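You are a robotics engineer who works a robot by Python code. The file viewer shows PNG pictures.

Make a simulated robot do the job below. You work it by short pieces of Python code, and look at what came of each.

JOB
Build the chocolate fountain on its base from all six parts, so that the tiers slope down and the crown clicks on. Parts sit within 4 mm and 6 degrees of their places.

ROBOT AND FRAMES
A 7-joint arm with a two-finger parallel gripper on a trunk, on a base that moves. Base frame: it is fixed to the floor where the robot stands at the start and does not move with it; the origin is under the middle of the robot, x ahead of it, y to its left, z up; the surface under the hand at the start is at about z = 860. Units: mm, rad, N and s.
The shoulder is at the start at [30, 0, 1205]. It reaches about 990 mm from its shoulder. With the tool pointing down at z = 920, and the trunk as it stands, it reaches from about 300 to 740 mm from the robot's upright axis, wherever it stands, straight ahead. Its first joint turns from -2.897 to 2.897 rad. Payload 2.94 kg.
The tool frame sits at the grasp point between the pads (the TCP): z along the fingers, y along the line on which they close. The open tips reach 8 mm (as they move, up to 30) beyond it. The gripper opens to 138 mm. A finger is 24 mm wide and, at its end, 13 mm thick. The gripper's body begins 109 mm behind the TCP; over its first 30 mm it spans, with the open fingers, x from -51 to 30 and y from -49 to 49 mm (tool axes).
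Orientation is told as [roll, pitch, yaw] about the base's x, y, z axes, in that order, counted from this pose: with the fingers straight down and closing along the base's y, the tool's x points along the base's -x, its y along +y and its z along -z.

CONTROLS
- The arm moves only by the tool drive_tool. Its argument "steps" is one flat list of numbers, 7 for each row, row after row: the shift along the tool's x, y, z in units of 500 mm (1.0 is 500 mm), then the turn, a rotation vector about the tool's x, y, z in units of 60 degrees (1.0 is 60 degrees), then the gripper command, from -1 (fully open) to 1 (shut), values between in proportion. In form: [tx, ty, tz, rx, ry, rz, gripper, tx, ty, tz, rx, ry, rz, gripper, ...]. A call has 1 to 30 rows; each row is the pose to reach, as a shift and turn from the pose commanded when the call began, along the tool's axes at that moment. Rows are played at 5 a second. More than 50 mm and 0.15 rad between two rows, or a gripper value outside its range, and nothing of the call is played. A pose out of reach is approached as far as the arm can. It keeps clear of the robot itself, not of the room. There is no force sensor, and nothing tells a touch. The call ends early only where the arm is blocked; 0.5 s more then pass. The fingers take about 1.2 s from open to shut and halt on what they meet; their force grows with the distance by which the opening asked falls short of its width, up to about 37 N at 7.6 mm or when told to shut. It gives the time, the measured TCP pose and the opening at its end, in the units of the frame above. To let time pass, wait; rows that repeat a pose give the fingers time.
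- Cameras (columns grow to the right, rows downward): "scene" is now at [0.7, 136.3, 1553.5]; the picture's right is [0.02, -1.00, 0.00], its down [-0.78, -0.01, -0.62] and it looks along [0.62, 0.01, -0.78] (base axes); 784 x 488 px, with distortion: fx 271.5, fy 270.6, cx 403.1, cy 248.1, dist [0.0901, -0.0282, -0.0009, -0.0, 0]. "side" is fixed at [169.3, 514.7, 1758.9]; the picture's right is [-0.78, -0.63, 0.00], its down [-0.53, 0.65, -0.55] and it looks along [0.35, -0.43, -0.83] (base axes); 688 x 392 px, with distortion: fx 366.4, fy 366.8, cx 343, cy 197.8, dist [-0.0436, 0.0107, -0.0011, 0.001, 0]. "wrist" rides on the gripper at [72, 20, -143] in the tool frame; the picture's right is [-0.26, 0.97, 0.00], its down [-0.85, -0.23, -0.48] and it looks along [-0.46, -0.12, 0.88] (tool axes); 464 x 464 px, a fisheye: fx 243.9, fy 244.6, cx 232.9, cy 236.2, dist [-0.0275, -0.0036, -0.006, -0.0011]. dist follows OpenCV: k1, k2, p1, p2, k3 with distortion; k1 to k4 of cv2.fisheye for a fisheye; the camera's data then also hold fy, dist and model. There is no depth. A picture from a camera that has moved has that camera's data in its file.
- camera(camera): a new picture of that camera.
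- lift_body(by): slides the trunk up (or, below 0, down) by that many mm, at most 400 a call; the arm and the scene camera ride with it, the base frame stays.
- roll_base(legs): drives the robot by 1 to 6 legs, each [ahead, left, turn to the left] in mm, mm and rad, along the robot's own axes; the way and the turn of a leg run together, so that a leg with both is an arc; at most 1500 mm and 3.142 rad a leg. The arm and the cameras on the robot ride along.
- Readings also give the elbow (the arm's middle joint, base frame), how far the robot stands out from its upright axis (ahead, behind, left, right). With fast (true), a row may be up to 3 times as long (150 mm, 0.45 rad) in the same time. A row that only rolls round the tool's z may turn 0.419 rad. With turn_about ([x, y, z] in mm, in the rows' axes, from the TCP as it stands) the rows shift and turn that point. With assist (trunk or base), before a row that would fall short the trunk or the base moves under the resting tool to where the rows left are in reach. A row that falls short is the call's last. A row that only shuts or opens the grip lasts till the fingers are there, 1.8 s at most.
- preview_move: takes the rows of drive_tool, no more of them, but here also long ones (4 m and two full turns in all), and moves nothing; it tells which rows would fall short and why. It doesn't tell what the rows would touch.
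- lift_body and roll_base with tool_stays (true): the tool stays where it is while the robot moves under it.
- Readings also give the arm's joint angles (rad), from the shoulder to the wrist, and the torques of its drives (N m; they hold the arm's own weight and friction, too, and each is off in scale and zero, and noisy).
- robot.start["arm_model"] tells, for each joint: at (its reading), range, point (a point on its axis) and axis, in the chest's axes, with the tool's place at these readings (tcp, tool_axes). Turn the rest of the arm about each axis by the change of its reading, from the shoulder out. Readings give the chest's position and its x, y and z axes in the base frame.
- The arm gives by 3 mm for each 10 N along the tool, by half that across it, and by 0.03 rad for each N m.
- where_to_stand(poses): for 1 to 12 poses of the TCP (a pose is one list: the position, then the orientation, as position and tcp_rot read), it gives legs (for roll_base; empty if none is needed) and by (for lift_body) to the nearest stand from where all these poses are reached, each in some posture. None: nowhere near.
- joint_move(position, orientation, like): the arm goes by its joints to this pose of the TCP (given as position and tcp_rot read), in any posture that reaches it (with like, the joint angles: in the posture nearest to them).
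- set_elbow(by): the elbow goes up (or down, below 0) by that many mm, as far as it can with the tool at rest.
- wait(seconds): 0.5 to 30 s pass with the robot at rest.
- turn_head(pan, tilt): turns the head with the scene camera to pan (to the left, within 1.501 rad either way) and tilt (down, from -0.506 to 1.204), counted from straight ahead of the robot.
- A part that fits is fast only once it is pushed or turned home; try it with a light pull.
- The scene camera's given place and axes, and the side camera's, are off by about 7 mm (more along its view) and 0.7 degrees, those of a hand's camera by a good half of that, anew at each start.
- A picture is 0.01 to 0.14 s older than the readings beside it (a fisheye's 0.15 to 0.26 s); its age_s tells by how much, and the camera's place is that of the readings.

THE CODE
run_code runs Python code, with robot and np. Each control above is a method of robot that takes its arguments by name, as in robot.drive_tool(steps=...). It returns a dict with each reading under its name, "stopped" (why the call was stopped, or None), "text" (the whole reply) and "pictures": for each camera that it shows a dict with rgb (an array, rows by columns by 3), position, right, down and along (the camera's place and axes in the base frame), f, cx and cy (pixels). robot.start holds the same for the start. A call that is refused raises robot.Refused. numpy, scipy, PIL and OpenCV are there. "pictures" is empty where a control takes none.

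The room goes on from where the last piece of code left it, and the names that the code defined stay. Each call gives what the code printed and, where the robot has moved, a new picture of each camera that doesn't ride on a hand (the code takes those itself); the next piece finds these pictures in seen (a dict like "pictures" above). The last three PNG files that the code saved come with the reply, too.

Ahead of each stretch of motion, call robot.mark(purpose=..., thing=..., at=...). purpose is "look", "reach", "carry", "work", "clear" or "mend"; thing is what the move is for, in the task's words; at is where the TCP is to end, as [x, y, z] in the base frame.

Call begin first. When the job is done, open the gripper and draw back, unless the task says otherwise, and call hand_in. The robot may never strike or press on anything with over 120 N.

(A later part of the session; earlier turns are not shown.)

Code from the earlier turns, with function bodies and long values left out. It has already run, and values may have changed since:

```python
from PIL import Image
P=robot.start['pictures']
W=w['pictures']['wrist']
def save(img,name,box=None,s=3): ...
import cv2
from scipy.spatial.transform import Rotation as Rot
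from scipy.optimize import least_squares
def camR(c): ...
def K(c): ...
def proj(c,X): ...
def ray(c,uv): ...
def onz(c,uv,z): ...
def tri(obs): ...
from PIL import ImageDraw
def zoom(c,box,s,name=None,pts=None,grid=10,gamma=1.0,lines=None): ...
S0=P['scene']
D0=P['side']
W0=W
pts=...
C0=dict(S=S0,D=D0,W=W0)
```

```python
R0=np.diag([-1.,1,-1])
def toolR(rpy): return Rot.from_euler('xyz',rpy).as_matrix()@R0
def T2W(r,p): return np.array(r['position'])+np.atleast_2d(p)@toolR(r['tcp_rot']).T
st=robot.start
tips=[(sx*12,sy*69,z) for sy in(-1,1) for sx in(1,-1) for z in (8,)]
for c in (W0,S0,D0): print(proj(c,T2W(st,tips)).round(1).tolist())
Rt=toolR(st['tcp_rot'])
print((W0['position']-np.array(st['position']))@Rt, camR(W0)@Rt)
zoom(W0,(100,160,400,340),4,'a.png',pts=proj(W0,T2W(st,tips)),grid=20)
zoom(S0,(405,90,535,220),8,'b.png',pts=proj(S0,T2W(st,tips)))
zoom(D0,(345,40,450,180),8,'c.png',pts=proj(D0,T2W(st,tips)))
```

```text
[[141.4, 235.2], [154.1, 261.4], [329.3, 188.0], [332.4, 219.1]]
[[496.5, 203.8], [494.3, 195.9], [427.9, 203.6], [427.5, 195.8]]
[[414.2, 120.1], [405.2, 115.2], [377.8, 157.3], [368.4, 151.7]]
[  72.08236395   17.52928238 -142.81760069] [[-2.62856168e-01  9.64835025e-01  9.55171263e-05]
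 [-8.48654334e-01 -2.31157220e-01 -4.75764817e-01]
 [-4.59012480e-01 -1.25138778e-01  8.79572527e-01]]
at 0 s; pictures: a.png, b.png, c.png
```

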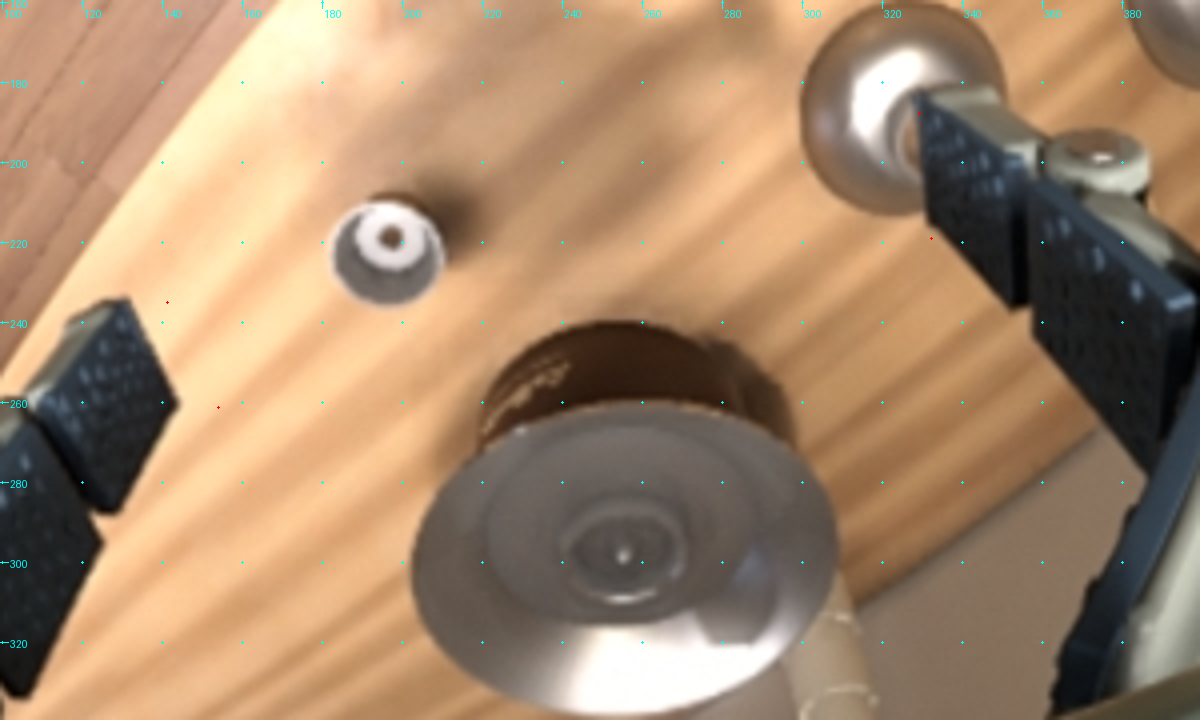

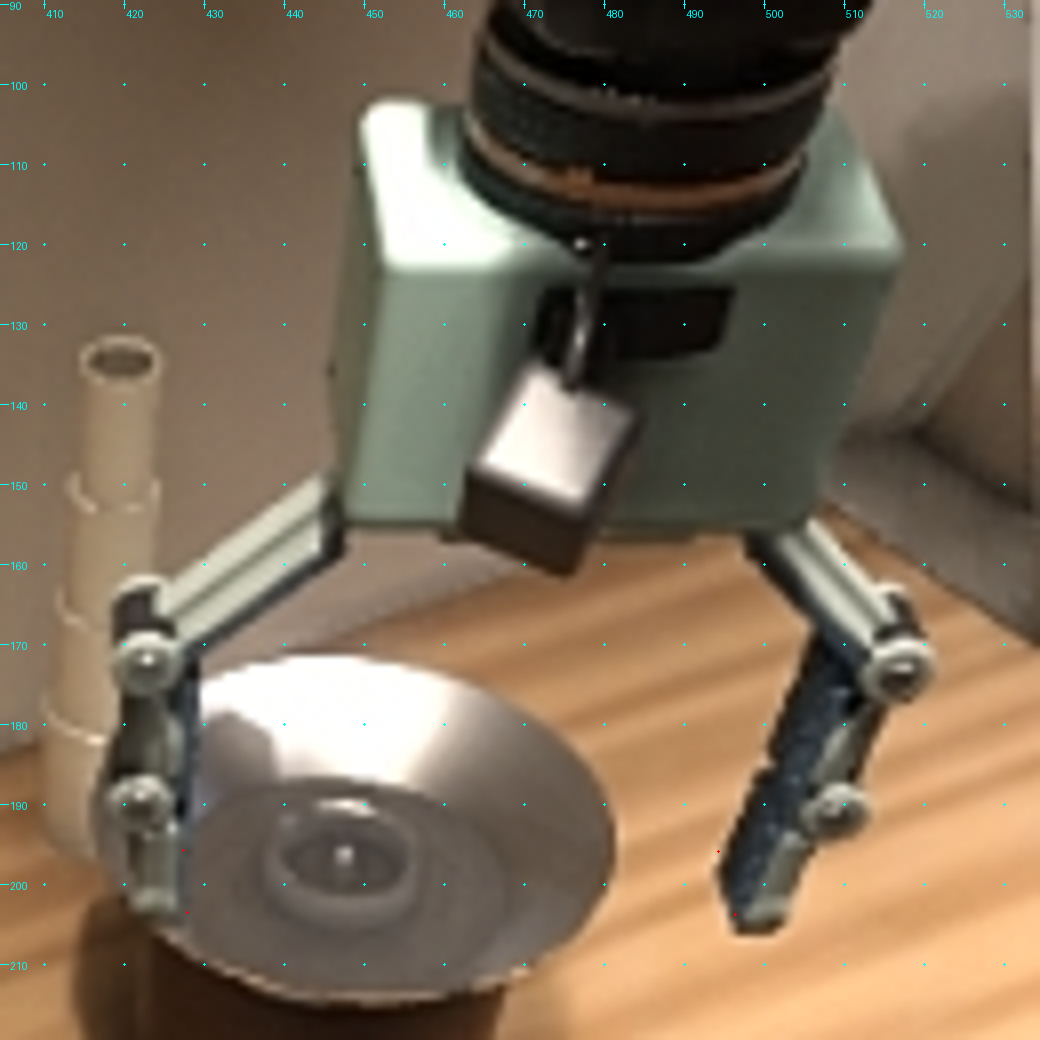

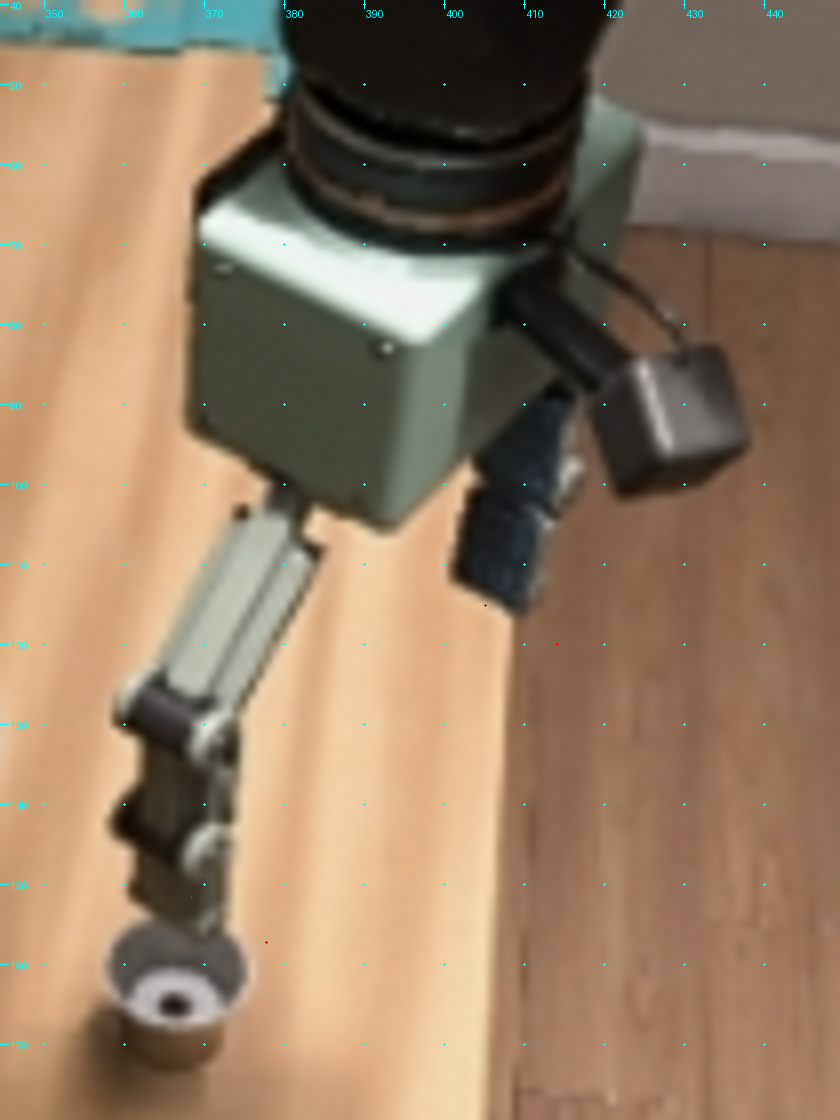

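```python
from scipy.ndimage import map_coordinates, gaussian_filter
PAR={}; PRI={}
def setp(n,v,sig=None,mu=None):
    PAR[n]=np.array(v,float).ravel()
    if sig is not None: PRI[n]=(np.array(v if mu is None else mu,float).ravel(),np.ones(len(PAR[n]))*np.array(sig,float))
setp('cS',np.zeros(6),[.008,.008,.008,4,4,7]);setp('cD',np.zeros(6),[.008,.008,.008,4,4,7]);setp('cW',np.zeros(6),[.005,.005,.005,2.5,2.5,5])
V={}
def addview(n,c,kind,r=None):
    V[n]=dict(c=c,kind=kind,r=r)
def cam(n,p=None):
    p=p or PAR; v=V[n];c=dict(v['c']);d=p['c'+v['kind']]
    if 'v'+n in p: d=d+p['v'+n]
    R=camR(c);R2=Rot.from_rotvec(d[:3]).as_matrix()@R
    c['position']=np.array(c['position'])+d[3:]@R;c['right'],c['down'],c['along']=R2;return c
addview('S0',S0,'S',st);addview('D0',D0,'D',st);addview('W0',W0,'W',st)
OBS={}
def solve(keys=None,free=None,verbose=True):
    keys=keys or list(OBS); free=free or list(PAR)
    idx=np.cumsum([0]+[len(PAR[n]) for n in free])
    def unpack(x):
        p=dict(PAR)
        for i,n in enumerate(free): p[n]=x[idx[i]:idx[i+1]]
        return p
    def f(x):
        p=unpack(x);cache={}
        def C(n):
            if n not in cache: cache[n]=cam(n,p)
            return cache[n]
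        r=[np.ravel(OBS[k](p,C)) for k in keys]
        r=np.concatenate(r); r=np.sign(r)*np.sqrt(2*4*(np.sqrt(1+r*r/4)-1))
        return np.concatenate([r]+[(p[n]-PRI[n][0])/PRI[n][1] for n in free if n in PRI])
    x0=np.concatenate([PAR[n] for n in free])
    s=least_squares(f,x0,x_scale='jac',max_nfev=40)
    PAR.update(unpack(s.x))
    cov=np.linalg.pinv(s.jac.T@s.jac); sd=np.sqrt(np.diag(cov))
    global SD
    SD={n:sd[idx[i]:idx[i+1]] for i,n in enumerate(free)}
    if verbose:
        print('cost',s.cost)
        for n in free: print(n,np.round(PAR[n],4 if n[0] in'cv' and len(PAR[n])==6 else 1).tolist(),'+-',np.round(SD[n],3 if len(PAR[n])==6 else 1).tolist())
def resid(keys=None):
    for k in keys or OBS:
        r=np.ravel(OBS[k](PAR,cam)); print(k,np.round(r,1).tolist() if len(r)<=4 else ('rms',round(float(np.sqrt(np.mean(r**2))),2),len(r)))
def obspt(name,view,uv,fn=None,sig=0.6):
    uv=np.array(uv,float)
    fn=fn or (lambda p:p[name])
    OBS[name+'@'+view]=lambda p,C:(proj(C(view),fn(p))[0]-uv)/sig
for n,o in pts.items():
    X,r=tri([(C0[c],np.array(uv)) for c,uv in o]);setp(n,X)
    for c,uv in o: obspt(n,c+'0',uv,sig=0.7)
setp('tipopen',[12,69,8],[.7,1.0,1.5])
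def tp(view,name,sx,sy): return lambda p:T2W(V[view]['r'],p[name]*[sx,sy,1])
for (sx,sy),uv in {(1,-1):(131.3,234.0),(-1,-1):(144.2,260.7),(1,1):(327.8,182.3),(-1,1):(331.2,215.5)}.items(): obspt(f'tip{sx}{sy}','W0',uv,tp('W0','tipopen',sx,sy),0.8)
for (sx,sy),uv in {(1,-1):(409.8,116.6),(-1,-1):(400.6,111.6)}.items(): obspt(f'tip{sx}{sy}','D0',uv,tp('D0','tipopen',sx,sy),0.8)
for (sx,sy),uv in {(1,-1):(495.8,206.3),(-1,-1):(493.8,198.5)}.items(): obspt(f'tip{sx}{sy}','S0',uv,tp('S0','tipopen',sx,sy),1)
setp('j1',[15,80,-55],50);setp('j2',[15,80,-20],50)
obspt('j1+','W0',(418.8,230),tp('W0','j1',1,1));obspt('j1-','W0',(64,308.7),tp('W0','j1',1,-1))
obspt('j2+','W0',(373,197.2),tp('W0','j2',1,1));obspt('j2-','W0',(93.3,265.8),tp('W0','j2',1,-1))
obspt('j1+','S0',(422.8,172.3),tp('S0','j1',1,1));obspt('j1-','S0',(517.2,173.3),tp('S0','j1',1,-1))
obspt('j2+','S0',(421.9,190),tp('S0','j2',1,1));obspt('j2-','S0',(509.3,191),tp('S0','j2',1,-1))
setp('zt',[860],8)
setp('tc1',[620,550])
obspt('tc1','S0',(247.8,236.3),lambda p:[*p['tc1'],p['zt'][0]],1);obspt('tc1','D0',(159.8,354.3),lambda p:[*p['tc1'],p['zt'][0]],1)
solve();resid()
```

```text
cost 10.712425861111738
cS [-0.005, -0.0024, 0.0105, 0.4778, 0.832, -0.049] +- [0.004, 0.004, 0.003, 2.4, 2.552, 3.772]
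cD [0.0058, -0.0092, -0.0059, 2.3005, 0.8523, 2.2713] +- [0.004, 0.004, 0.003, 3.289, 3.157, 5.241]
cW [-0.0016, -0.0038, -0.0035, 3.9207, 2.0755, 6.2124] +- [0.004, 0.004, 0.002, 0.696, 0.86, 1.821]
pin [700.8, -0.2, 961.3] +- [5.1, 2.0, 5.8]
crownhole [540.7, -77.4, 874.3] +- [3.5, 2.8, 7.2]
coltop [841.5, 97.7, 1092.7] +- [6.7, 2.8, 5.4]
augtop [634.2, 310.8, 1126.6] +- [2.7, 2.4, 2.9]
Ltop [498.3, 412.4, 908.2] +- [2.4, 3.2, 4.6]
Mtop [546.5, 196.3, 903.0] +- [4.0, 2.4, 6.5]
Stop [296.8, 309.6, 901.5] +- [1.9, 2.4, 4.3]
h1 [588.6, 322.1, 865.4] +- [4.4, 2.9, 7.1]
h2 [620.5, 264.1, 871.0] +- [4.8, 2.7, 7.2]
h3 [647.9, 356.5, 863.2] +- [5.1, 3.1, 7.3]
tipopen [12.0, 70.0, 7.6] +- [0.3, 0.7, 1.4]
j1 [13.2, 84.2, -69.8] +- [1.0, 1.0, 1.9]
j2 [13.7, 82.5, -31.5] +- [0.9, 1.0, 2.0]
zt [858.1] +- [6.2]
tc1 [592.6, 656.0] +- [4.6, 5.2]
pin@S0 [0.2, -0.2]
pin@D0 [-0.1, -0.2]
pin@W0 [0.1, -0.3]
crownhole@S0 [0.4, -0.4]
crownhole@D0 [0.1, 0.5]
crownhole@W0 [0.1, 0.0]
coltop@S0 [-0.0, 0.0]
coltop@D0 [0.0, -0.0]
augtop@S0 [-0.2, -0.1]
augtop@D0 [-0.1, -0.4]
augtop@W0 [-0.1, -0.3]
Ltop@S0 [-0.1, 0.5]
Ltop@D0 [0.3, 0.0]
Ltop@W0 [0.2, 0.5]
Mtop@S0 [0.2, -0.2]
Mtop@D0 [0.0, 0.2]
Stop@S0 [-0.0, -0.4]
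Stop@D0 [0.1, 0.2]
Stop@W0 [-0.2, -0.1]
h1@S0 [0.0, -0.0]
h1@D0 [0.0, 0.0]
h2@S0 [-0.1, 0.2]
h2@D0 [-0.0, -0.2]
h3@S0 [0.1, -0.2]
h3@D0 [0.0, 0.2]
tip1-1@W0 [-0.1, -0.6]
tip-1-1@W0 [0.7, -0.1]
tip11@W0 [-0.2, 0.5]
tip-11@W0 [0.1, -0.1]
tip1-1@D0 [-0.1, -0.0]
tip-1-1@D0 [0.1, 0.2]
tip1-1@S0 [0.6, -0.6]
tip-1-1@S0 [0.4, -0.7]
j1+@W0 [-0.5, 0.4]
j1-@W0 [-0.8, 0.2]
j2+@W0 [0.6, -0.5]
j2-@W0 [0.7, 0.1]
j1+@S0 [-0.5, 0.9]
j1-@S0 [-0.2, 0.6]
j2+@S0 [0.4, -0.2]
j2-@S0 [-0.2, -0.2]
tc1@S0 [-0.4, 0.3]
tc1@D0 [-0.0, -0.4]
at 0 s; pictures: none, as the robot has not moved
```

```python
def circ(c,r,a,ax=None):
    a=np.atleast_1d(a); P=np.c_[np.cos(a)*r,np.sin(a)*r,0*a]
    if ax is not None: P=P@ax.T
    return np.array(c)+P
def edges(view,fn,a0=0,a1=360,n=48,w=2.0,sign=0,sm=0.5,minc=4):
    """fn(p)->(centre,r[,axes]); sign: +1 brighter outside, -1 darker outside"""
    c=cam(view);g=fn(PAR);a=np.radians(np.linspace(a0,a1,n,endpoint=False))
    ax=g[2] if len(g)>2 else None
    p=proj(c,circ(g[0],g[1],a,ax));t=proj(c,circ(g[0],g[1],a+1e-3,ax))-p;t/=np.linalg.norm(t,axis=1)[:,None]
    nn=np.c_[t[:,1],-t[:,0]];ctr=proj(c,g[0])[0];nn*=np.sign(((p-ctr)*nn).sum(1))[:,None]
    im=gaussian_filter(np.asarray(c['rgb']).astype(float),(sm,sm,0))
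    s=np.arange(-w-.5,w+.51,0.1);out=[];aa=[]
    for i in range(n):
        q=p[i]+s[:,None]*nn[i]
        pr=np.mean([np.stack([map_coordinates(im[...,k],[q[:,1]+o*t[i,1],q[:,0]+o*t[i,0]],order=3,prefilter=False,mode='nearest') for k in range(3)],1) for o in(-.6,0,.6)],0)
        d=pr[10:]-pr[:-10]; m=np.linalg.norm(d,axis=1) if sign==0 else sign*d.mean(1)
        j=np.argmax(m)
        if 0<j<len(m)-1 and m[j]>minc: out.append(p[i]+s[j+5]*nn[i]);aa.append(a[i])
    return np.array(out),np.array(aa)
EDG={}
def obscirc(key,view,fn,uv,aa,sig=0.35,neff=8):
    sg=sig*np.sqrt(max(1,len(uv)/neff));EDG[key+'@'+view]=(view,fn,uv)
    def f(p,C):
        c=C(view);g=fn(p);ax=g[2] if len(g)>2 else None
        q=proj(c,circ(g[0],g[1],np.r_[aa,aa+1e-3],ax));q0=q[:len(aa)];t=q[len(aa):]-q0;t/=np.linalg.norm(t,axis=1)[:,None]
        e=uv-q0;return (e[:,0]*t[:,1]-e[:,1]*t[:,0])/sg
    OBS[key+'@'+view]=f
def fitedge(key,view,fn,sig=0.35,neff=8,**k):
    uv,aa=edges(view,fn,**k)
    if len(uv)>2: obscirc(key,view,fn,uv,aa,sig,neff)
    else: print('no edge',key,view)
def show(view,box,s,name,fns=(),edg=True,gamma=1,grid=10,extra=None):
    c=cam(view);I=zoom(c,box,s,None,gamma=gamma,grid=grid);D=ImageDraw.Draw(I);f=lambda u,v:((u-box[0]+.5)*s,(v-box[1]+.5)*s)
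    for fn in fns:
        g=fn(PAR) if callable(fn) else fn
        q=proj(c,circ(g[0],g[1],np.linspace(0,2*np.pi,73),g[2] if len(g)>2 else None))
        for u,v in q: X,Y=f(u,v);D.ellipse([X-.7,Y-.7,X+.7,Y+.7],fill=(0,255,0))
    if edg:
        for k,(vw,fn,uv) in EDG.items():
            if vw==view and k in OBS:
                for u,v in uv: X,Y=f(u,v);D.ellipse([X-1,Y-1,X+1,Y+1],fill=(255,0,0))
    if extra is not None:
        for u,v in proj(c,extra): X,Y=f(u,v);D.ellipse([X-1.5,Y-1.5,X+1.5,Y+1.5],fill=(255,0,255))
    I.save(name)
def quickr(view,ctr,uvs):
    X=onz(cam(view),uvs,ctr[2]);return np.round(np.linalg.norm(X[:,:2]-ctr[:2],axis=1),1)
for n,u in dict(Ltop=[(232.5,303),(292.6,298),(259,329.5),(265,270.5)],Mtop=[(284.5,230),(327.5,228),(305,248.3),(306,210)],Stop=[(333.6,318),(370.6,318),(352,336.8),(352,299.5)]).items():
    print(n,quickr('D0',np.r_[PAR[n][:2],860],u))
for z in (980,990,1000):print(z,quickr('D0',np.r_[PAR['pin'][:2],z],[(271,133),(344.5,131),(308,105.7),(306,160.5)]),quickr('W0',np.r_[PAR['pin'][:2],z],[(202.3,301),(309.3,297),(260,259.5),(254,338.7)]))
for z in (890,895,900):print(z,quickr('D0',np.r_[PAR['crownhole'][:2],z],[(357.4,160),(375.7,161),(366,167.5)]),quickr('W0',np.r_[PAR['crownhole'][:2],z],[(181.6,223),(211,223),(197,236.8),(196,209.8)]))
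print(quickr('D0',np.r_[PAR['pin'][:2],860],[(310,178)]),quickr('S0',np.r_[PAR['pin'][:2],860],[(446,234)]),quickr('W0',np.r_[PAR['pin'][:2],860],[(253,239.5)]))
```

```text
Ltop [74.2 74.8 74.1 75.1]
Mtop [58.5 60.6 60.4 59.7]
Stop [44.3 45.2 45.  44.5]
980 [104.9 106.  106.5 106.3] [104.4 106.7 106.5 110.2]
990 [103.3 106.1  95.6 114.3] [104.1 104.  113.2  97.1]
1000 [102.5 107.   84.8 122.5] [104.7 102.4 119.9  84.1]
890 [28.9 27.9 20.7] [29.8 29.1 32.8 26. ]
895 [28.3 26.9 24.6] [28.6 29.5 30.1 28.1]
900 [28.3 26.6 28.5] [27.6 30.1 27.4 30.2]
[77.1] [77.1] [78.3]
at 0 s; pictures: none, as the robot has not moved
```

```python
# parts: xy + dims
setp('L',PAR['Ltop'][:2]);setp('M',PAR['Mtop'][:2]);setp('Sm',PAR['Stop'][:2]);setp('B',PAR['pin'][:2]);setp('Cr',PAR['crownhole'][:2]);setp('Co',PAR['coltop'][:2])
setp('rims',[75,60,45],5);setp('hts',[48,44,42],20);setp('bowl',[106,120],20);setp('brad',[77.5],10);setp('crim',[28.5,38],20)
setp('hpin',[101],30);setp('hch',[16],30);setp('hcol',[233],30)
setp('hrim',[1.0],0.7)
F={}
def P3(p,n,h): return np.r_[p[n],p['zt'][0]+h]
for i,n in enumerate(['L','M','Sm']):
    F[n+'rim']=lambda p,i=i,n=n:(P3(p,n,p['hrim'][0]),p['rims'][i])
F['bowl']=lambda p:(P3(p,'B',p['bowl'][1]),p['bowl'][0])
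F['bbot']=lambda p:(P3(p,'B',0),p['brad'][0])
F['crim']=lambda p:(P3(p,'Cr',p['crim'][1]),p['crim'][0])
rep={'pin':lambda p:P3(p,'B',p['hpin'][0]),'crownhole':lambda p:P3(p,'Cr',p['hch'][0]),'coltop':lambda p:P3(p,'Co',p['hcol'][0]),
 'Ltop':lambda p:P3(p,'L',p['hts'][0]),'Mtop':lambda p:P3(p,'M',p['hts'][1]),'Stop':lambda p:P3(p,'Sm',p['hts'][2])}
for n,fn in rep.items():
    for c,uv in pts[n]: obspt(n,c+'0',uv,fn,sig=0.7)
    PAR.pop(n,None)
setp('hh',[7],6)
for n in('h1','h2','h3'):
    setp(n,PAR[n][:2])
    for c,uv in pts[n]: obspt(n,c+'0',uv,lambda p,n=n:P3(p,n,p['hh'][0]),sig=0.7)
solve(verbose=False)
def allE(w):
    for n in('L','M','Sm'): fitedge(n+'rim','D0',F[n+'rim'],w=w,sign=1)
    fitedge('Lrim','S0',F['Lrim'],a0=40,a1=280,w=w,sign=1);fitedge('Mrim','S0',F['Mrim'],a0=70,a1=310,w=w,sign=1);fitedge('Smrim','S0',F['Smrim'],a0=70,a1=350,w=w,sign=1)
    fitedge('Lrim','W0',F['Lrim'],a0=130,a1=370,w=w,sign=1);fitedge('Smrim','W0',F['Smrim'],a0=150,a1=400,w=w,sign=1);fitedge('Mrim','W0',F['Mrim'],a0=130,a1=350,w=w,sign=1)
    fitedge('bowl','D0',F['bowl'],w=w);fitedge('bowl','W0',F['bowl'],w=w);fitedge('bowl','S0',F['bowl'],a0=150,a1=400,w=w)
    fitedge('bbot','D0',F['bbot'],a0=135,a1=200,n=16,neff=3,w=w,sign=1);fitedge('bbot','S0',F['bbot'],a0=140,a1=230,n=16,neff=3,w=w,sign=1);fitedge('bbot','W0',F['bbot'],a0=140,a1=230,n=16,neff=3,w=w,sign=1)
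allE(2.5);solve(verbose=False);allE(1.5);solve();resid([k for k in OBS if k in EDG])
show('D0',(220,85,390,345),5,'a.png',F.values());show('S0',(285,120,500,345),5,'b.png',F.values());show('W0',(170,35,440,350),4,'c.png',F.values())
```

```text
cost 30.652764066057447
cS [-0.0038, -0.0017, 0.0101, 0.479, 0.267, -0.5818] +- [0.003, 0.003, 0.002, 1.771, 1.891, 3.427]
cD [0.0074, -0.0106, -0.0059, 1.5512, 0.0439, 1.3133] +- [0.003, 0.003, 0.002, 2.827, 2.604, 4.823]
cW [-0.0069, -0.0036, -0.0026, 3.989, 2.7834, 6.8693] +- [0.002, 0.003, 0.002, 0.541, 0.749, 1.753]
augtop [634.0, 311.0, 1125.7] +- [2.4, 2.2, 2.6]
h1 [587.0, 322.6] +- [3.0, 2.6]
h2 [622.1, 264.1] +- [3.3, 2.4]
h3 [644.8, 357.0] +- [3.4, 2.8]
tipopen [12.0, 69.8, 7.9] +- [0.3, 0.7, 1.3]
j1 [12.5, 84.3, -69.1] +- [0.9, 0.9, 1.8]
j2 [13.3, 82.5, -30.9] +- [0.9, 0.9, 2.0]
zt [858.7] +- [3.5]
tc1 [591.7, 656.4] +- [3.2, 4.7]
L [497.4, 412.7] +- [1.6, 2.7]
M [544.3, 196.5] +- [1.7, 1.4]
Sm [295.1, 310.4] +- [1.4, 2.0]
B [698.5, 1.1] +- [2.6, 1.0]
Cr [538.6, -76.3] +- [3.1, 2.4]
Co [840.2, 98.2] +- [5.9, 2.5]
rims [74.9, 59.8, 44.8] +- [0.6, 0.5, 0.3]
hts [49.2, 46.0, 43.3] +- [2.0, 2.6, 2.3]
bowl [105.5, 121.6] +- [0.8, 1.6]
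brad [77.1] +- [1.3]
crim [28.5, 38.0] +- [20.0, 20.0]
hpin [103.1] +- [2.1]
hch [17.0] +- [5.3]
hcol [234.1] +- [4.3]
hrim [0.9] +- [0.7]
hh [8.0] +- [2.9]
Lrim@D0 ('rms', 0.11, 48)
Mrim@D0 ('rms', 0.14, 48)
Smrim@D0 ('rms', 0.1, 48)
Lrim@S0 ('rms', 0.23, 48)
Mrim@S0 ('rms', 0.16, 48)
Smrim@S0 ('rms', 0.12, 48)
Lrim@W0 ('rms', 0.1, 48)
Smrim@W0 ('rms', 0.12, 48)
Mrim@W0 ('rms', 0.17, 48)
bowl@D0 ('rms', 0.44, 48)
bowl@W0 ('rms', 0.45, 48)
bowl@S0 ('rms', 0.38, 48)
bbot@D0 ('rms', 0.1, 16)
bbot@S0 ('rms', 0.08, 16)
bbot@W0 ('rms', 0.12, 16)
at 0 s; pictures: a.png, b.png, c.png
```

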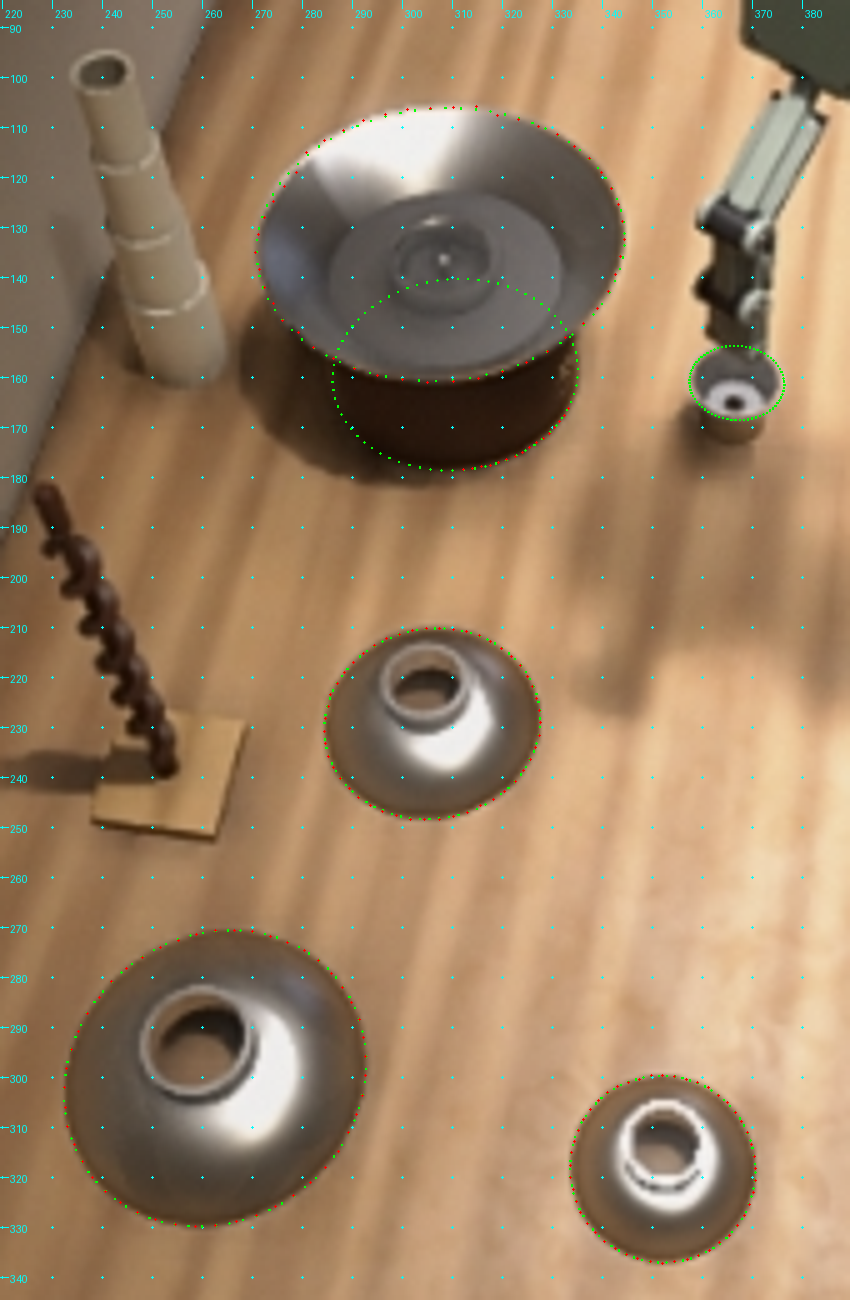

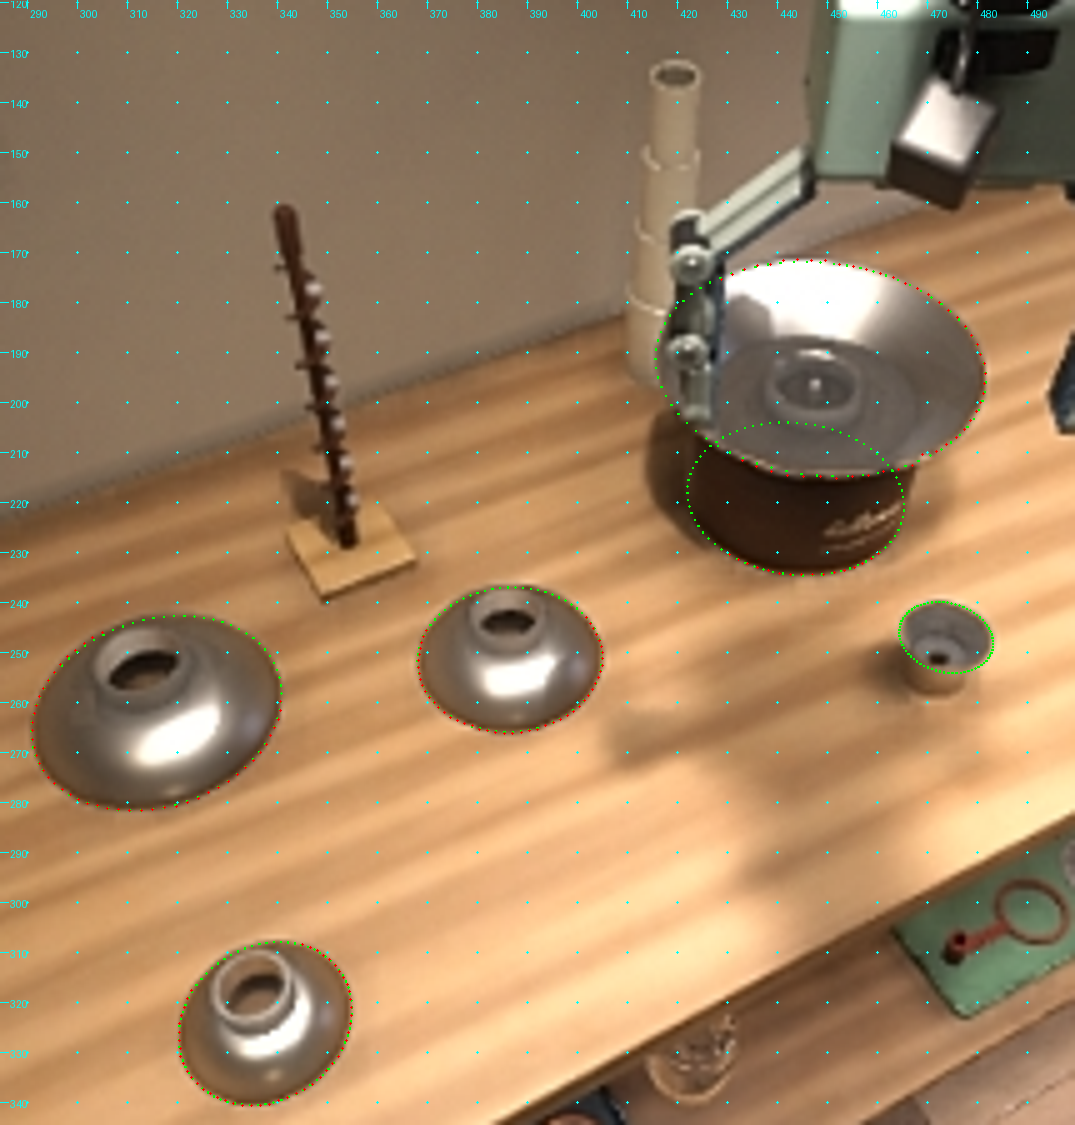

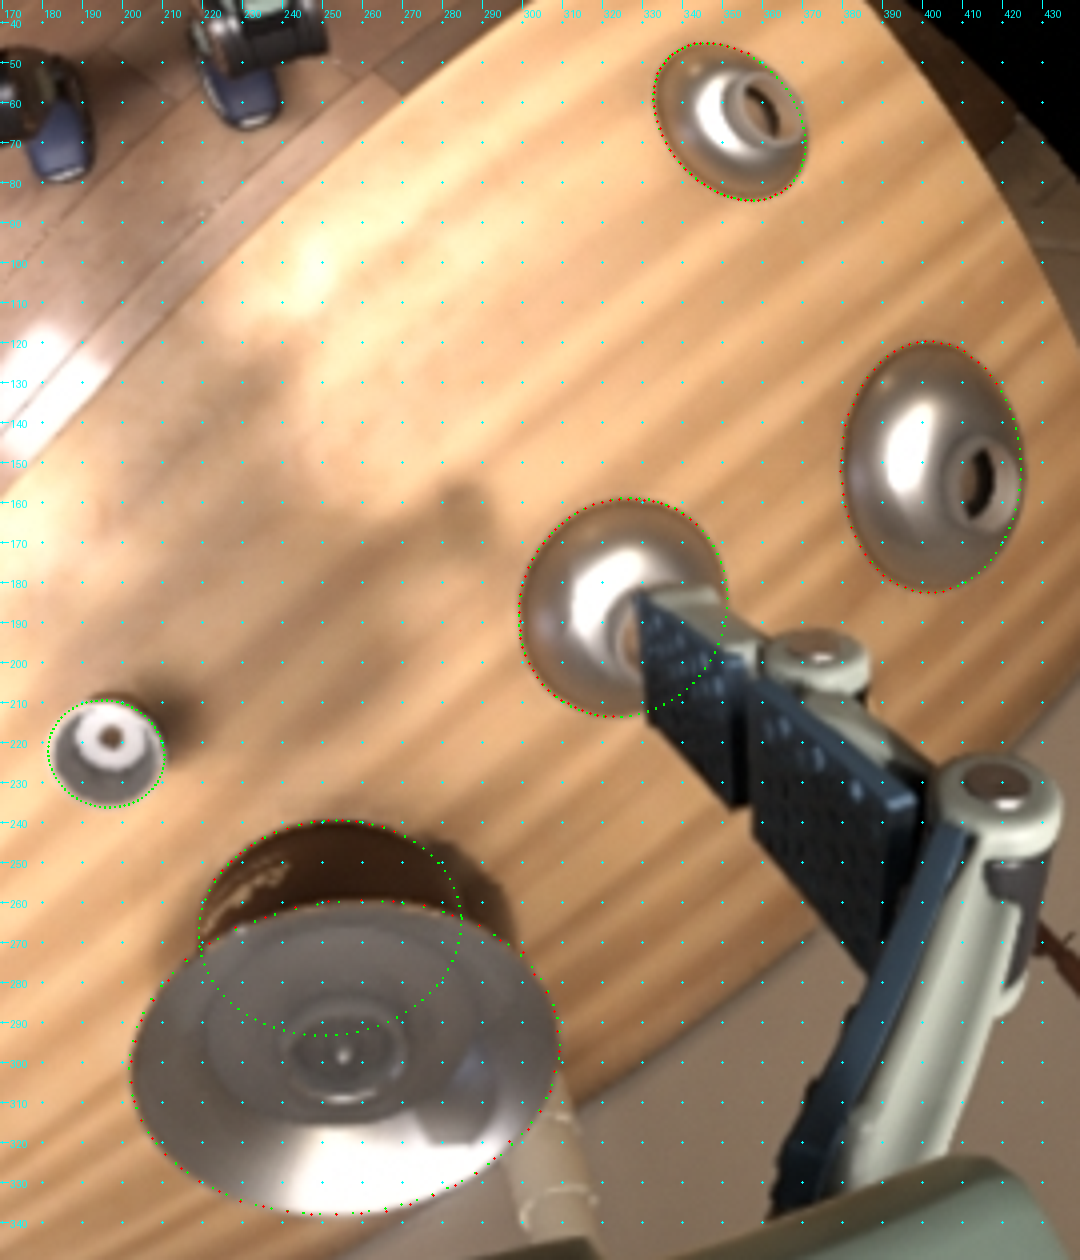

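```python
def avg(camn,n=6):
    L=[robot.camera(camera=camn)['pictures'][camn] for i in range(n)]
    c=dict(L[-1]);c['rgb']=np.mean([l['rgb'].astype(float) for l in L],0);return c
for n,cn in (('S0','scene'),('D0','side'),('W0','wrist')):
    a=avg(cn);print(a['position'],V[n]['c']['position']);V[n]['c']=dict(V[n]['c'],rgb=a['rgb'])
def rect(view,ctr,z0,z1,hw,name,s=5,gamma=1,gs=10):
    """picture resampled on the upright plane through ctr that faces the camera"""
    c=cam(view);d=np.array(ctr[:2])-c['position'][:2];d/=np.linalg.norm(d);e=np.array([d[1],-d[0]])
    u=np.arange(-hw,hw,1/s);z=np.arange(z1,z0,-1/s);U,Z=np.meshgrid(u,z)
    X=np.c_[ctr[0]+U.ravel()*e[0],ctr[1]+U.ravel()*e[1],Z.ravel()];q=proj(c,X).astype(np.float32)
    im=cv2.remap(np.asarray(c['rgb']).astype(np.float32),q[:,0].reshape(U.shape),q[:,1].reshape(U.shape),cv2.INTER_CUBIC)
    I=Image.fromarray((255*(np.clip(im,0,255)/255)**gamma).astype(np.uint8));D=ImageDraw.Draw(I)
    for zz in range(int(np.ceil(z0/gs)*gs),int(z1),gs):
        D.text((2,(z1-zz)*s-5),str(zz),fill=(0,255,255))
        for uu in range(-int(hw//gs)*gs,int(hw),gs): x,y=(uu+hw)*s,(z1-zz)*s;D.ellipse([x-1,y-1,x+1,y+1],fill=(0,255,255) if uu else (255,0,0))
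    if name:I.save(name)
    return I
def hcat(Is,name):
    O=Image.new('RGB',(sum(i.width for i in Is),max(i.height for i in Is)));x=0
    for i in Is:O.paste(i,(x,0));x+=i.width
    O.save(name)
hcat([rect(v,PAR['Co'],830,1120,45,None,4) for v in('S0','D0','W0')],'a.png')
hcat([rect(v,PAR['augtop'],840,1140,35,None,4,0.7) for v in('S0','D0','W0')],'b.png')
hcat([rect(v,PAR['Cr'],820,940,40,None,6,0.8) for v in('S0','D0')]+[rect('D0',PAR['B'],900,1020,45,None,6,0.8)],'c.png')
```

```text
[7.0000e-01 1.3630e+02 1.5535e+03] [7.0000e-01 1.3630e+02 1.5535e+03]
[ 169.3  514.7 1758.9] [ 169.3  514.7 1758.9]
[ 359.7   40.7 1325.6] [ 359.7   40.7 1325.6]
at 0 s; pictures: a.png, b.png, c.png
```

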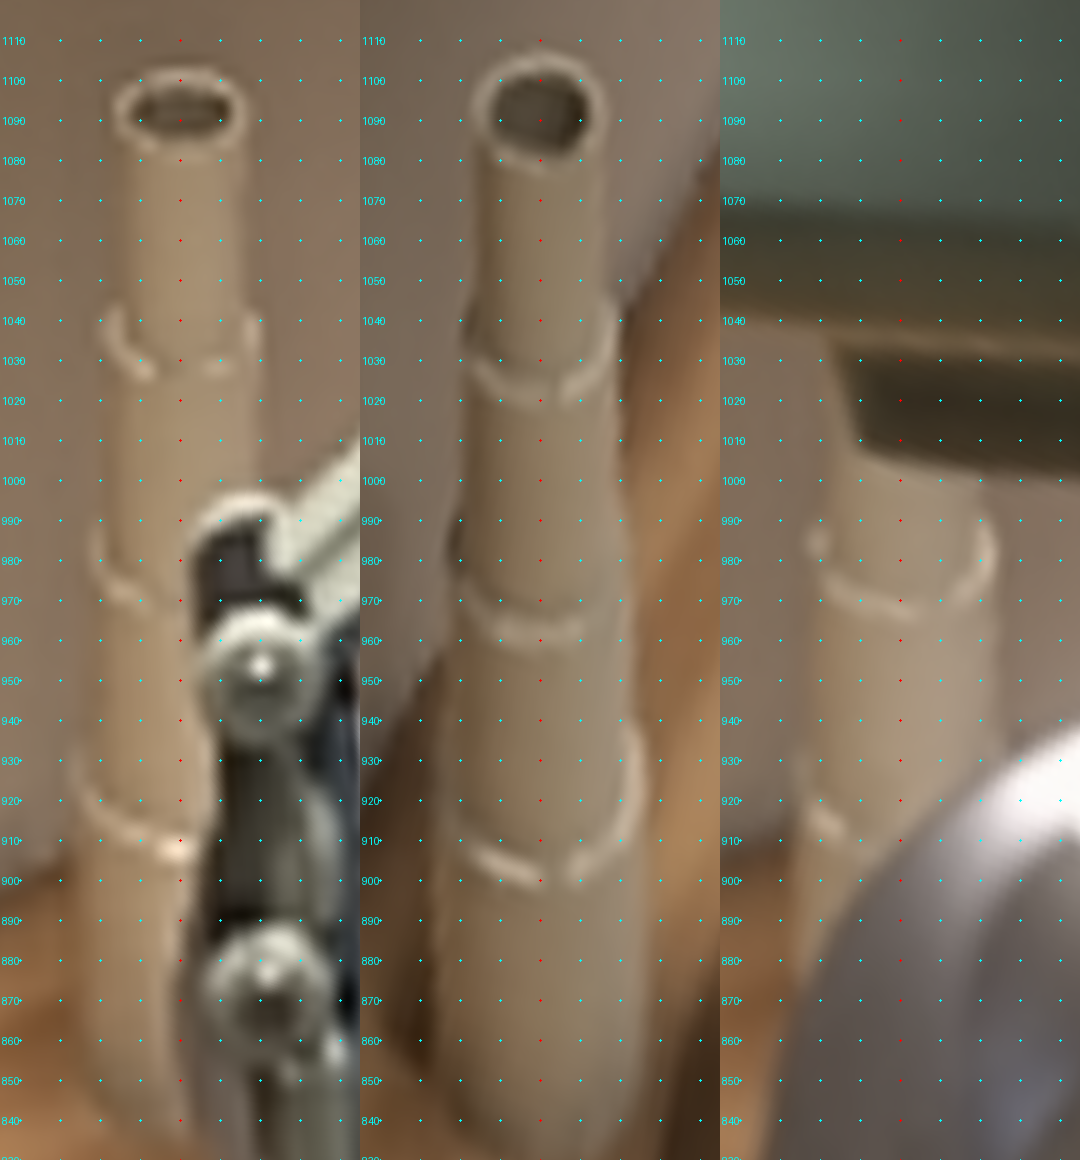

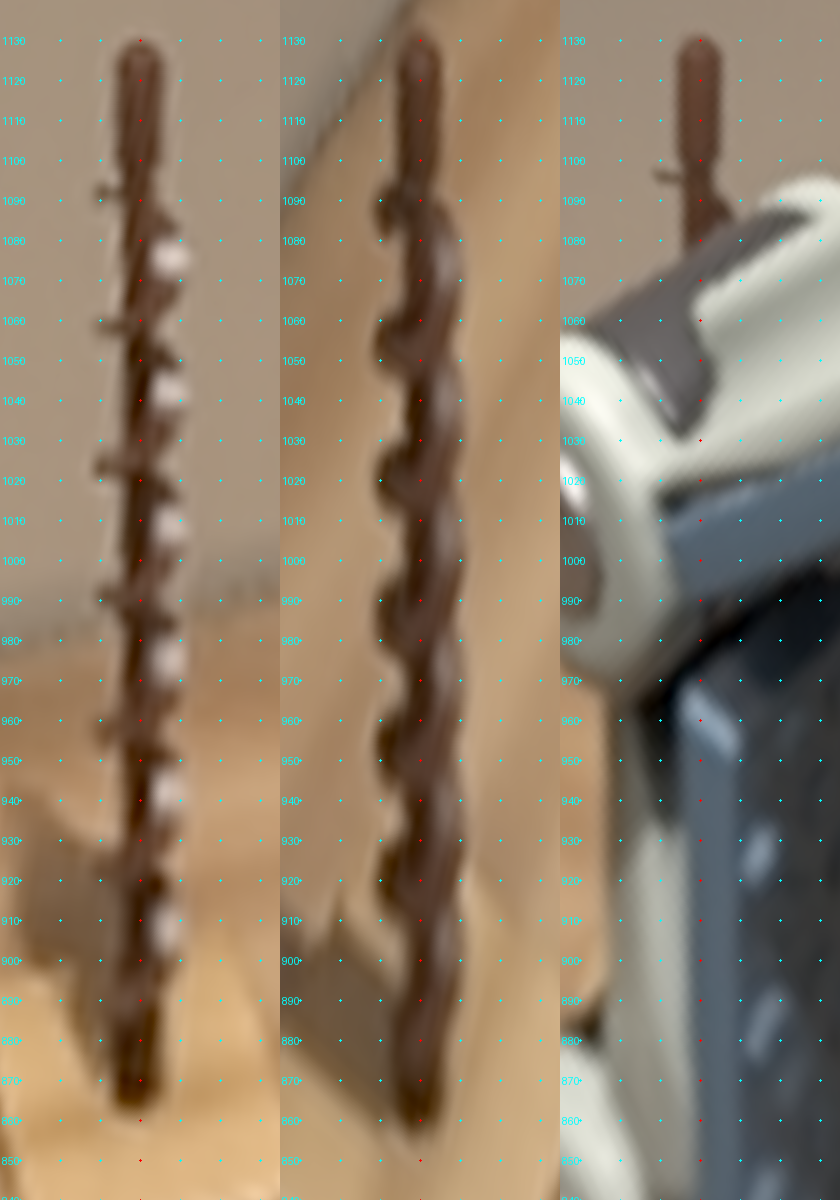

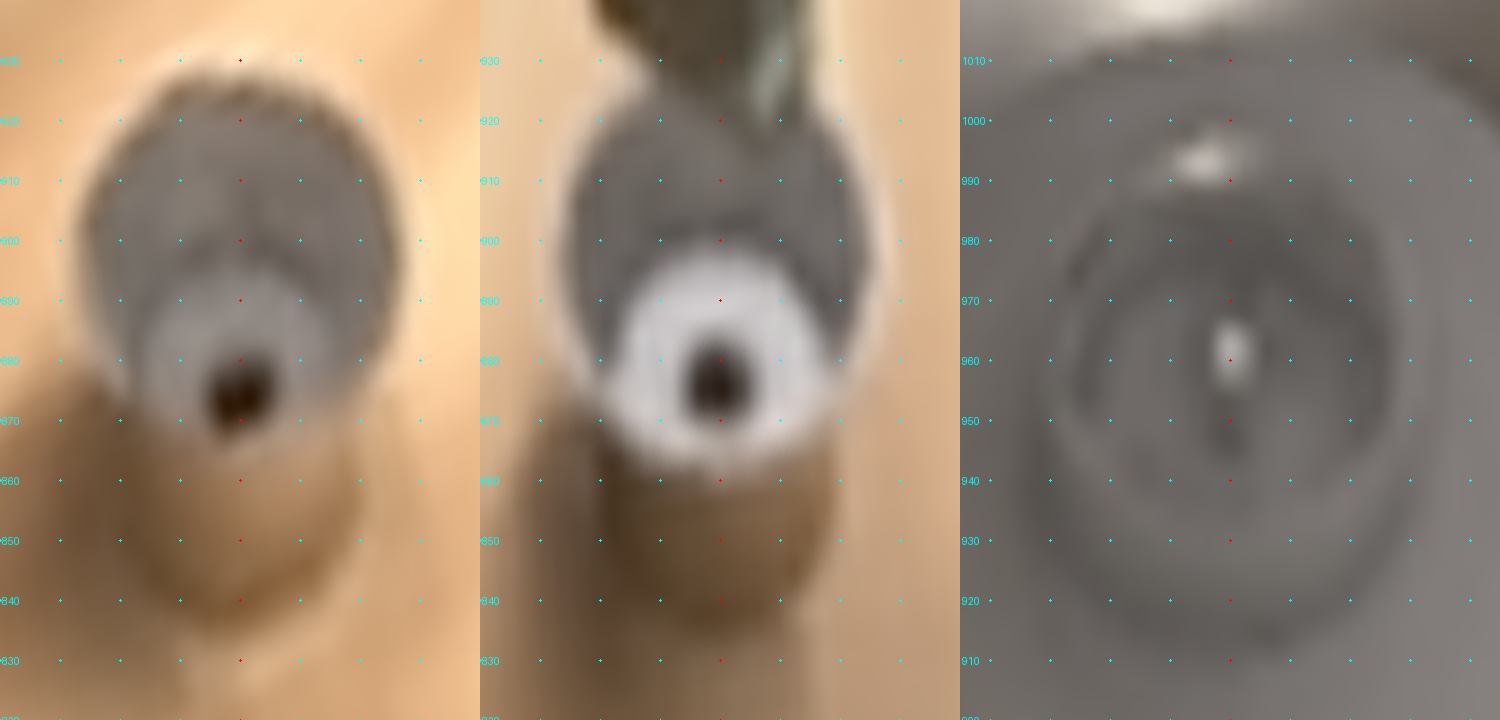

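```python
from scipy.spatial.transform import Slerp
from scipy.interpolate import CubicSpline, PchipInterpolator
cur=st
def RT(yaw,tilt,roll=0): return Rot.from_euler('z',yaw,degrees=True).as_matrix()@Rot.from_euler('y',-tilt,degrees=True).as_matrix()@Rot.from_euler('x',roll,degrees=True).as_matrix()@R0
def g_of(o): return float(np.clip(1-2*o/138,-1,1))
def pose(r=None):
    r=r or cur; return np.array(r['position'],float),toolR(r['tcp_rot'])
GR=[138.]
def rows_of(ps,Rs,os,r=None):
    p0,Rr=pose(r);out=[]
    for p,R,o in zip(ps,Rs,os):
        out+=list(Rr.T@(p-p0)/500)+list(Rot.from_matrix(Rr.T@R).as_rotvec()/(np.pi/3))+[g_of(o)]
    return [float(x) for x in out]
def plan(wps,v=38,w=0.11,blend=30,r=None,o0=None,vend=None):
    """wps: list of (p,R,opening); rounded corners, eased ends"""
    p0,Rr=pose(r);o0=GR[0] if o0 is None else o0
    Q=[np.r_[p0,np.zeros(3),o0]]+[np.r_[p,Rot.from_matrix(R@Rr.T).as_rotvec(),o] for p,R,o in wps]
    Q=np.array(Q);d=np.diff(Q,axis=0)
    L=np.maximum(np.maximum(np.linalg.norm(d[:,:3],axis=1),np.linalg.norm(d[:,3:6],axis=1)*v/w),1e-3)
    s=np.r_[0,np.cumsum(L)];ss=np.linspace(0,s[-1],600)
    Y=np.array([np.interp(ss,s,Q[:,k]) for k in range(7)]).T
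    if blend>0 and len(wps)>1:
        n=int(min(blend,0.9*L.min())/(ss[1]-ss[0]))
        if n>0:
            Yp=np.r_[2*Y[0]-Y[n:0:-1],Y,2*Y[-1]-Y[-2:-n-2:-1]];k=np.ones(2*n+1)/(2*n+1)
            Y=np.array([np.convolve(Yp[:,j],k,'valid') for j in range(7)]).T
    N=max(2,int(np.ceil(s[-1]/v))+2);vv=np.ones(N);vv[0]=.4;vv[-1]=.3
    if N>3: vv[1]=.8;vv[-2]=.7
    t=np.cumsum(vv)/vv.sum()*s[-1]
    Z=np.array([np.interp(t,ss,Y[:,k]) for k in range(7)]).T
    return Z[:,:3],[Rot.from_rotvec(z[3:6]).as_matrix()@Rr for z in Z],Z[:,6]
def brief(r):
    print('t',r['clock'],'pos',r['position'],'rot',r['tcp_rot'],'open',r['opening'],'stopped',r['stopped'],'\n q',r['joint angles'],'\n tau',r['joint torques'],'chest',r['chest position'],'elbow',r['elbow'])
def play(ps,Rs,os,quiet=False):
    global cur
    assert len(ps)<=30,len(ps)
    cur=robot.drive_tool(steps=rows_of(ps,Rs,os));GR[0]=float(os[-1])
    if not quiet: brief(cur)
    if cur['stopped']: print(cur['text'])
    return cur
def go(wps,**k):
    q=k.pop('quiet',False);return play(*plan(wps,**k),quiet=q)
def prev(wps):
    r=robot.preview_move(steps=rows_of([np.array(w[0],float) for w in wps],[w[1] for w in wps],[w[2] for w in wps]));print(r['text'])
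def tcp_for(G,R,off): return np.array(G,float)-R@np.array(off,float)
# table edges
print(onz(cam('S0'),[(290.5,395.5),(400,339),(500,283),(247.8,236.3),(300,220.5),(400,185)],859).round())
print(onz(cam('D0'),[(392,391),(405,200),(160,354),(240,135),(262,88)],859).round())
Rc=RT(15,45);Gc=np.r_[PAR['Co'],1016]
pc=tcp_for(Gc,Rc,[0,0,10]);pre=pc-Rc[:,2]*120
Bx=PAR['B']
prev([(pre,Rc,80),(pc,Rc,80),(pc+[0,0,140],Rc,0),(tcp_for([*Bx,1150],RT(5,45),[0,0,10]),RT(5,45),0),(tcp_for([*Bx,1100],RT(5,45),[0,0,10]),RT(5,45),0),(tcp_for([*Bx,1450],RT(5,45),[0,0,10]),RT(5,45),0)])
```

```text
[[ 128.  384.  859.]
 [ 257.  144.  859.]
 [ 433. -146.  859.]
 [ 593.  655.  859.]
 [ 672.  507.  859.]
 [ 883.  163.  859.]]
[[ 128.  382.  859.]
 [ 382.  -55.  859.]
 [ 591.  656.  859.]
 [ 947.   71.  859.]
 [1056. -137.  859.]]
every row is in reach
at 0 s; pictures: scene, side
```

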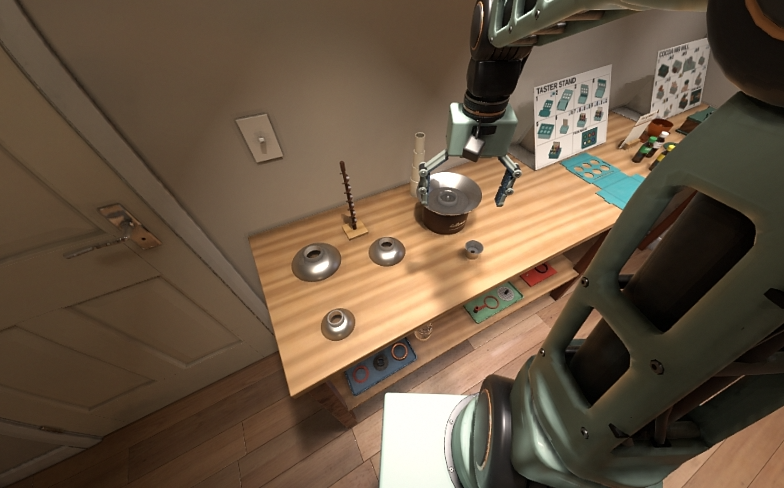

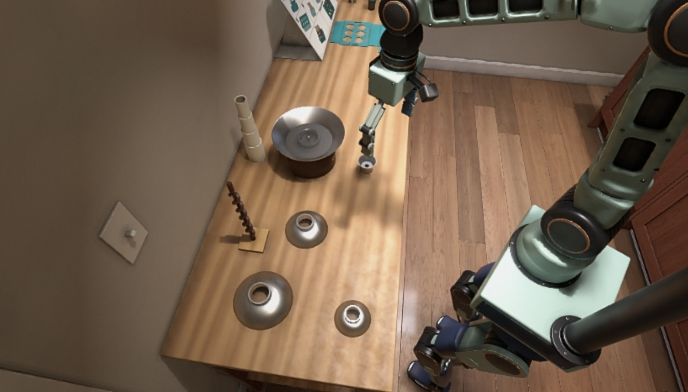

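```python
robot.mark(purpose='reach',thing='column',at=[float(x) for x in pc])
go([(pre,Rc,76)])
NV=[0]
def snap(n=3,which=('W','S','D')):
    NV[0]+=1;i=NV[0]
    for k in which:
        c=avg({'W':'wrist','S':'scene','D':'side'}[k],n);addview(k+str(i),c,k,cur)
    print('snap',i);return i
i=snap()
show('W1',(0,0,464,464),2,'a.png',F.values(),grid=0)
```

```text
t 3.1 pos [749.0, 74.7, 1109.8] rot [-0.001, -0.783, 0.264] open 76.5 stopped None 
 q [0.204, 0.63, 0.351, 1.6, -0.124, 0.173, -0.148] 
 tau [-0.8, -21.91, 2.13, -7.53, -0.07, -1.34, 0.15] chest [0.2, -0.5, 1205.3] elbow [266.4, -38.6, 1477.5]
snap 1
at 3 s; pictures: scene, side, a.png
```

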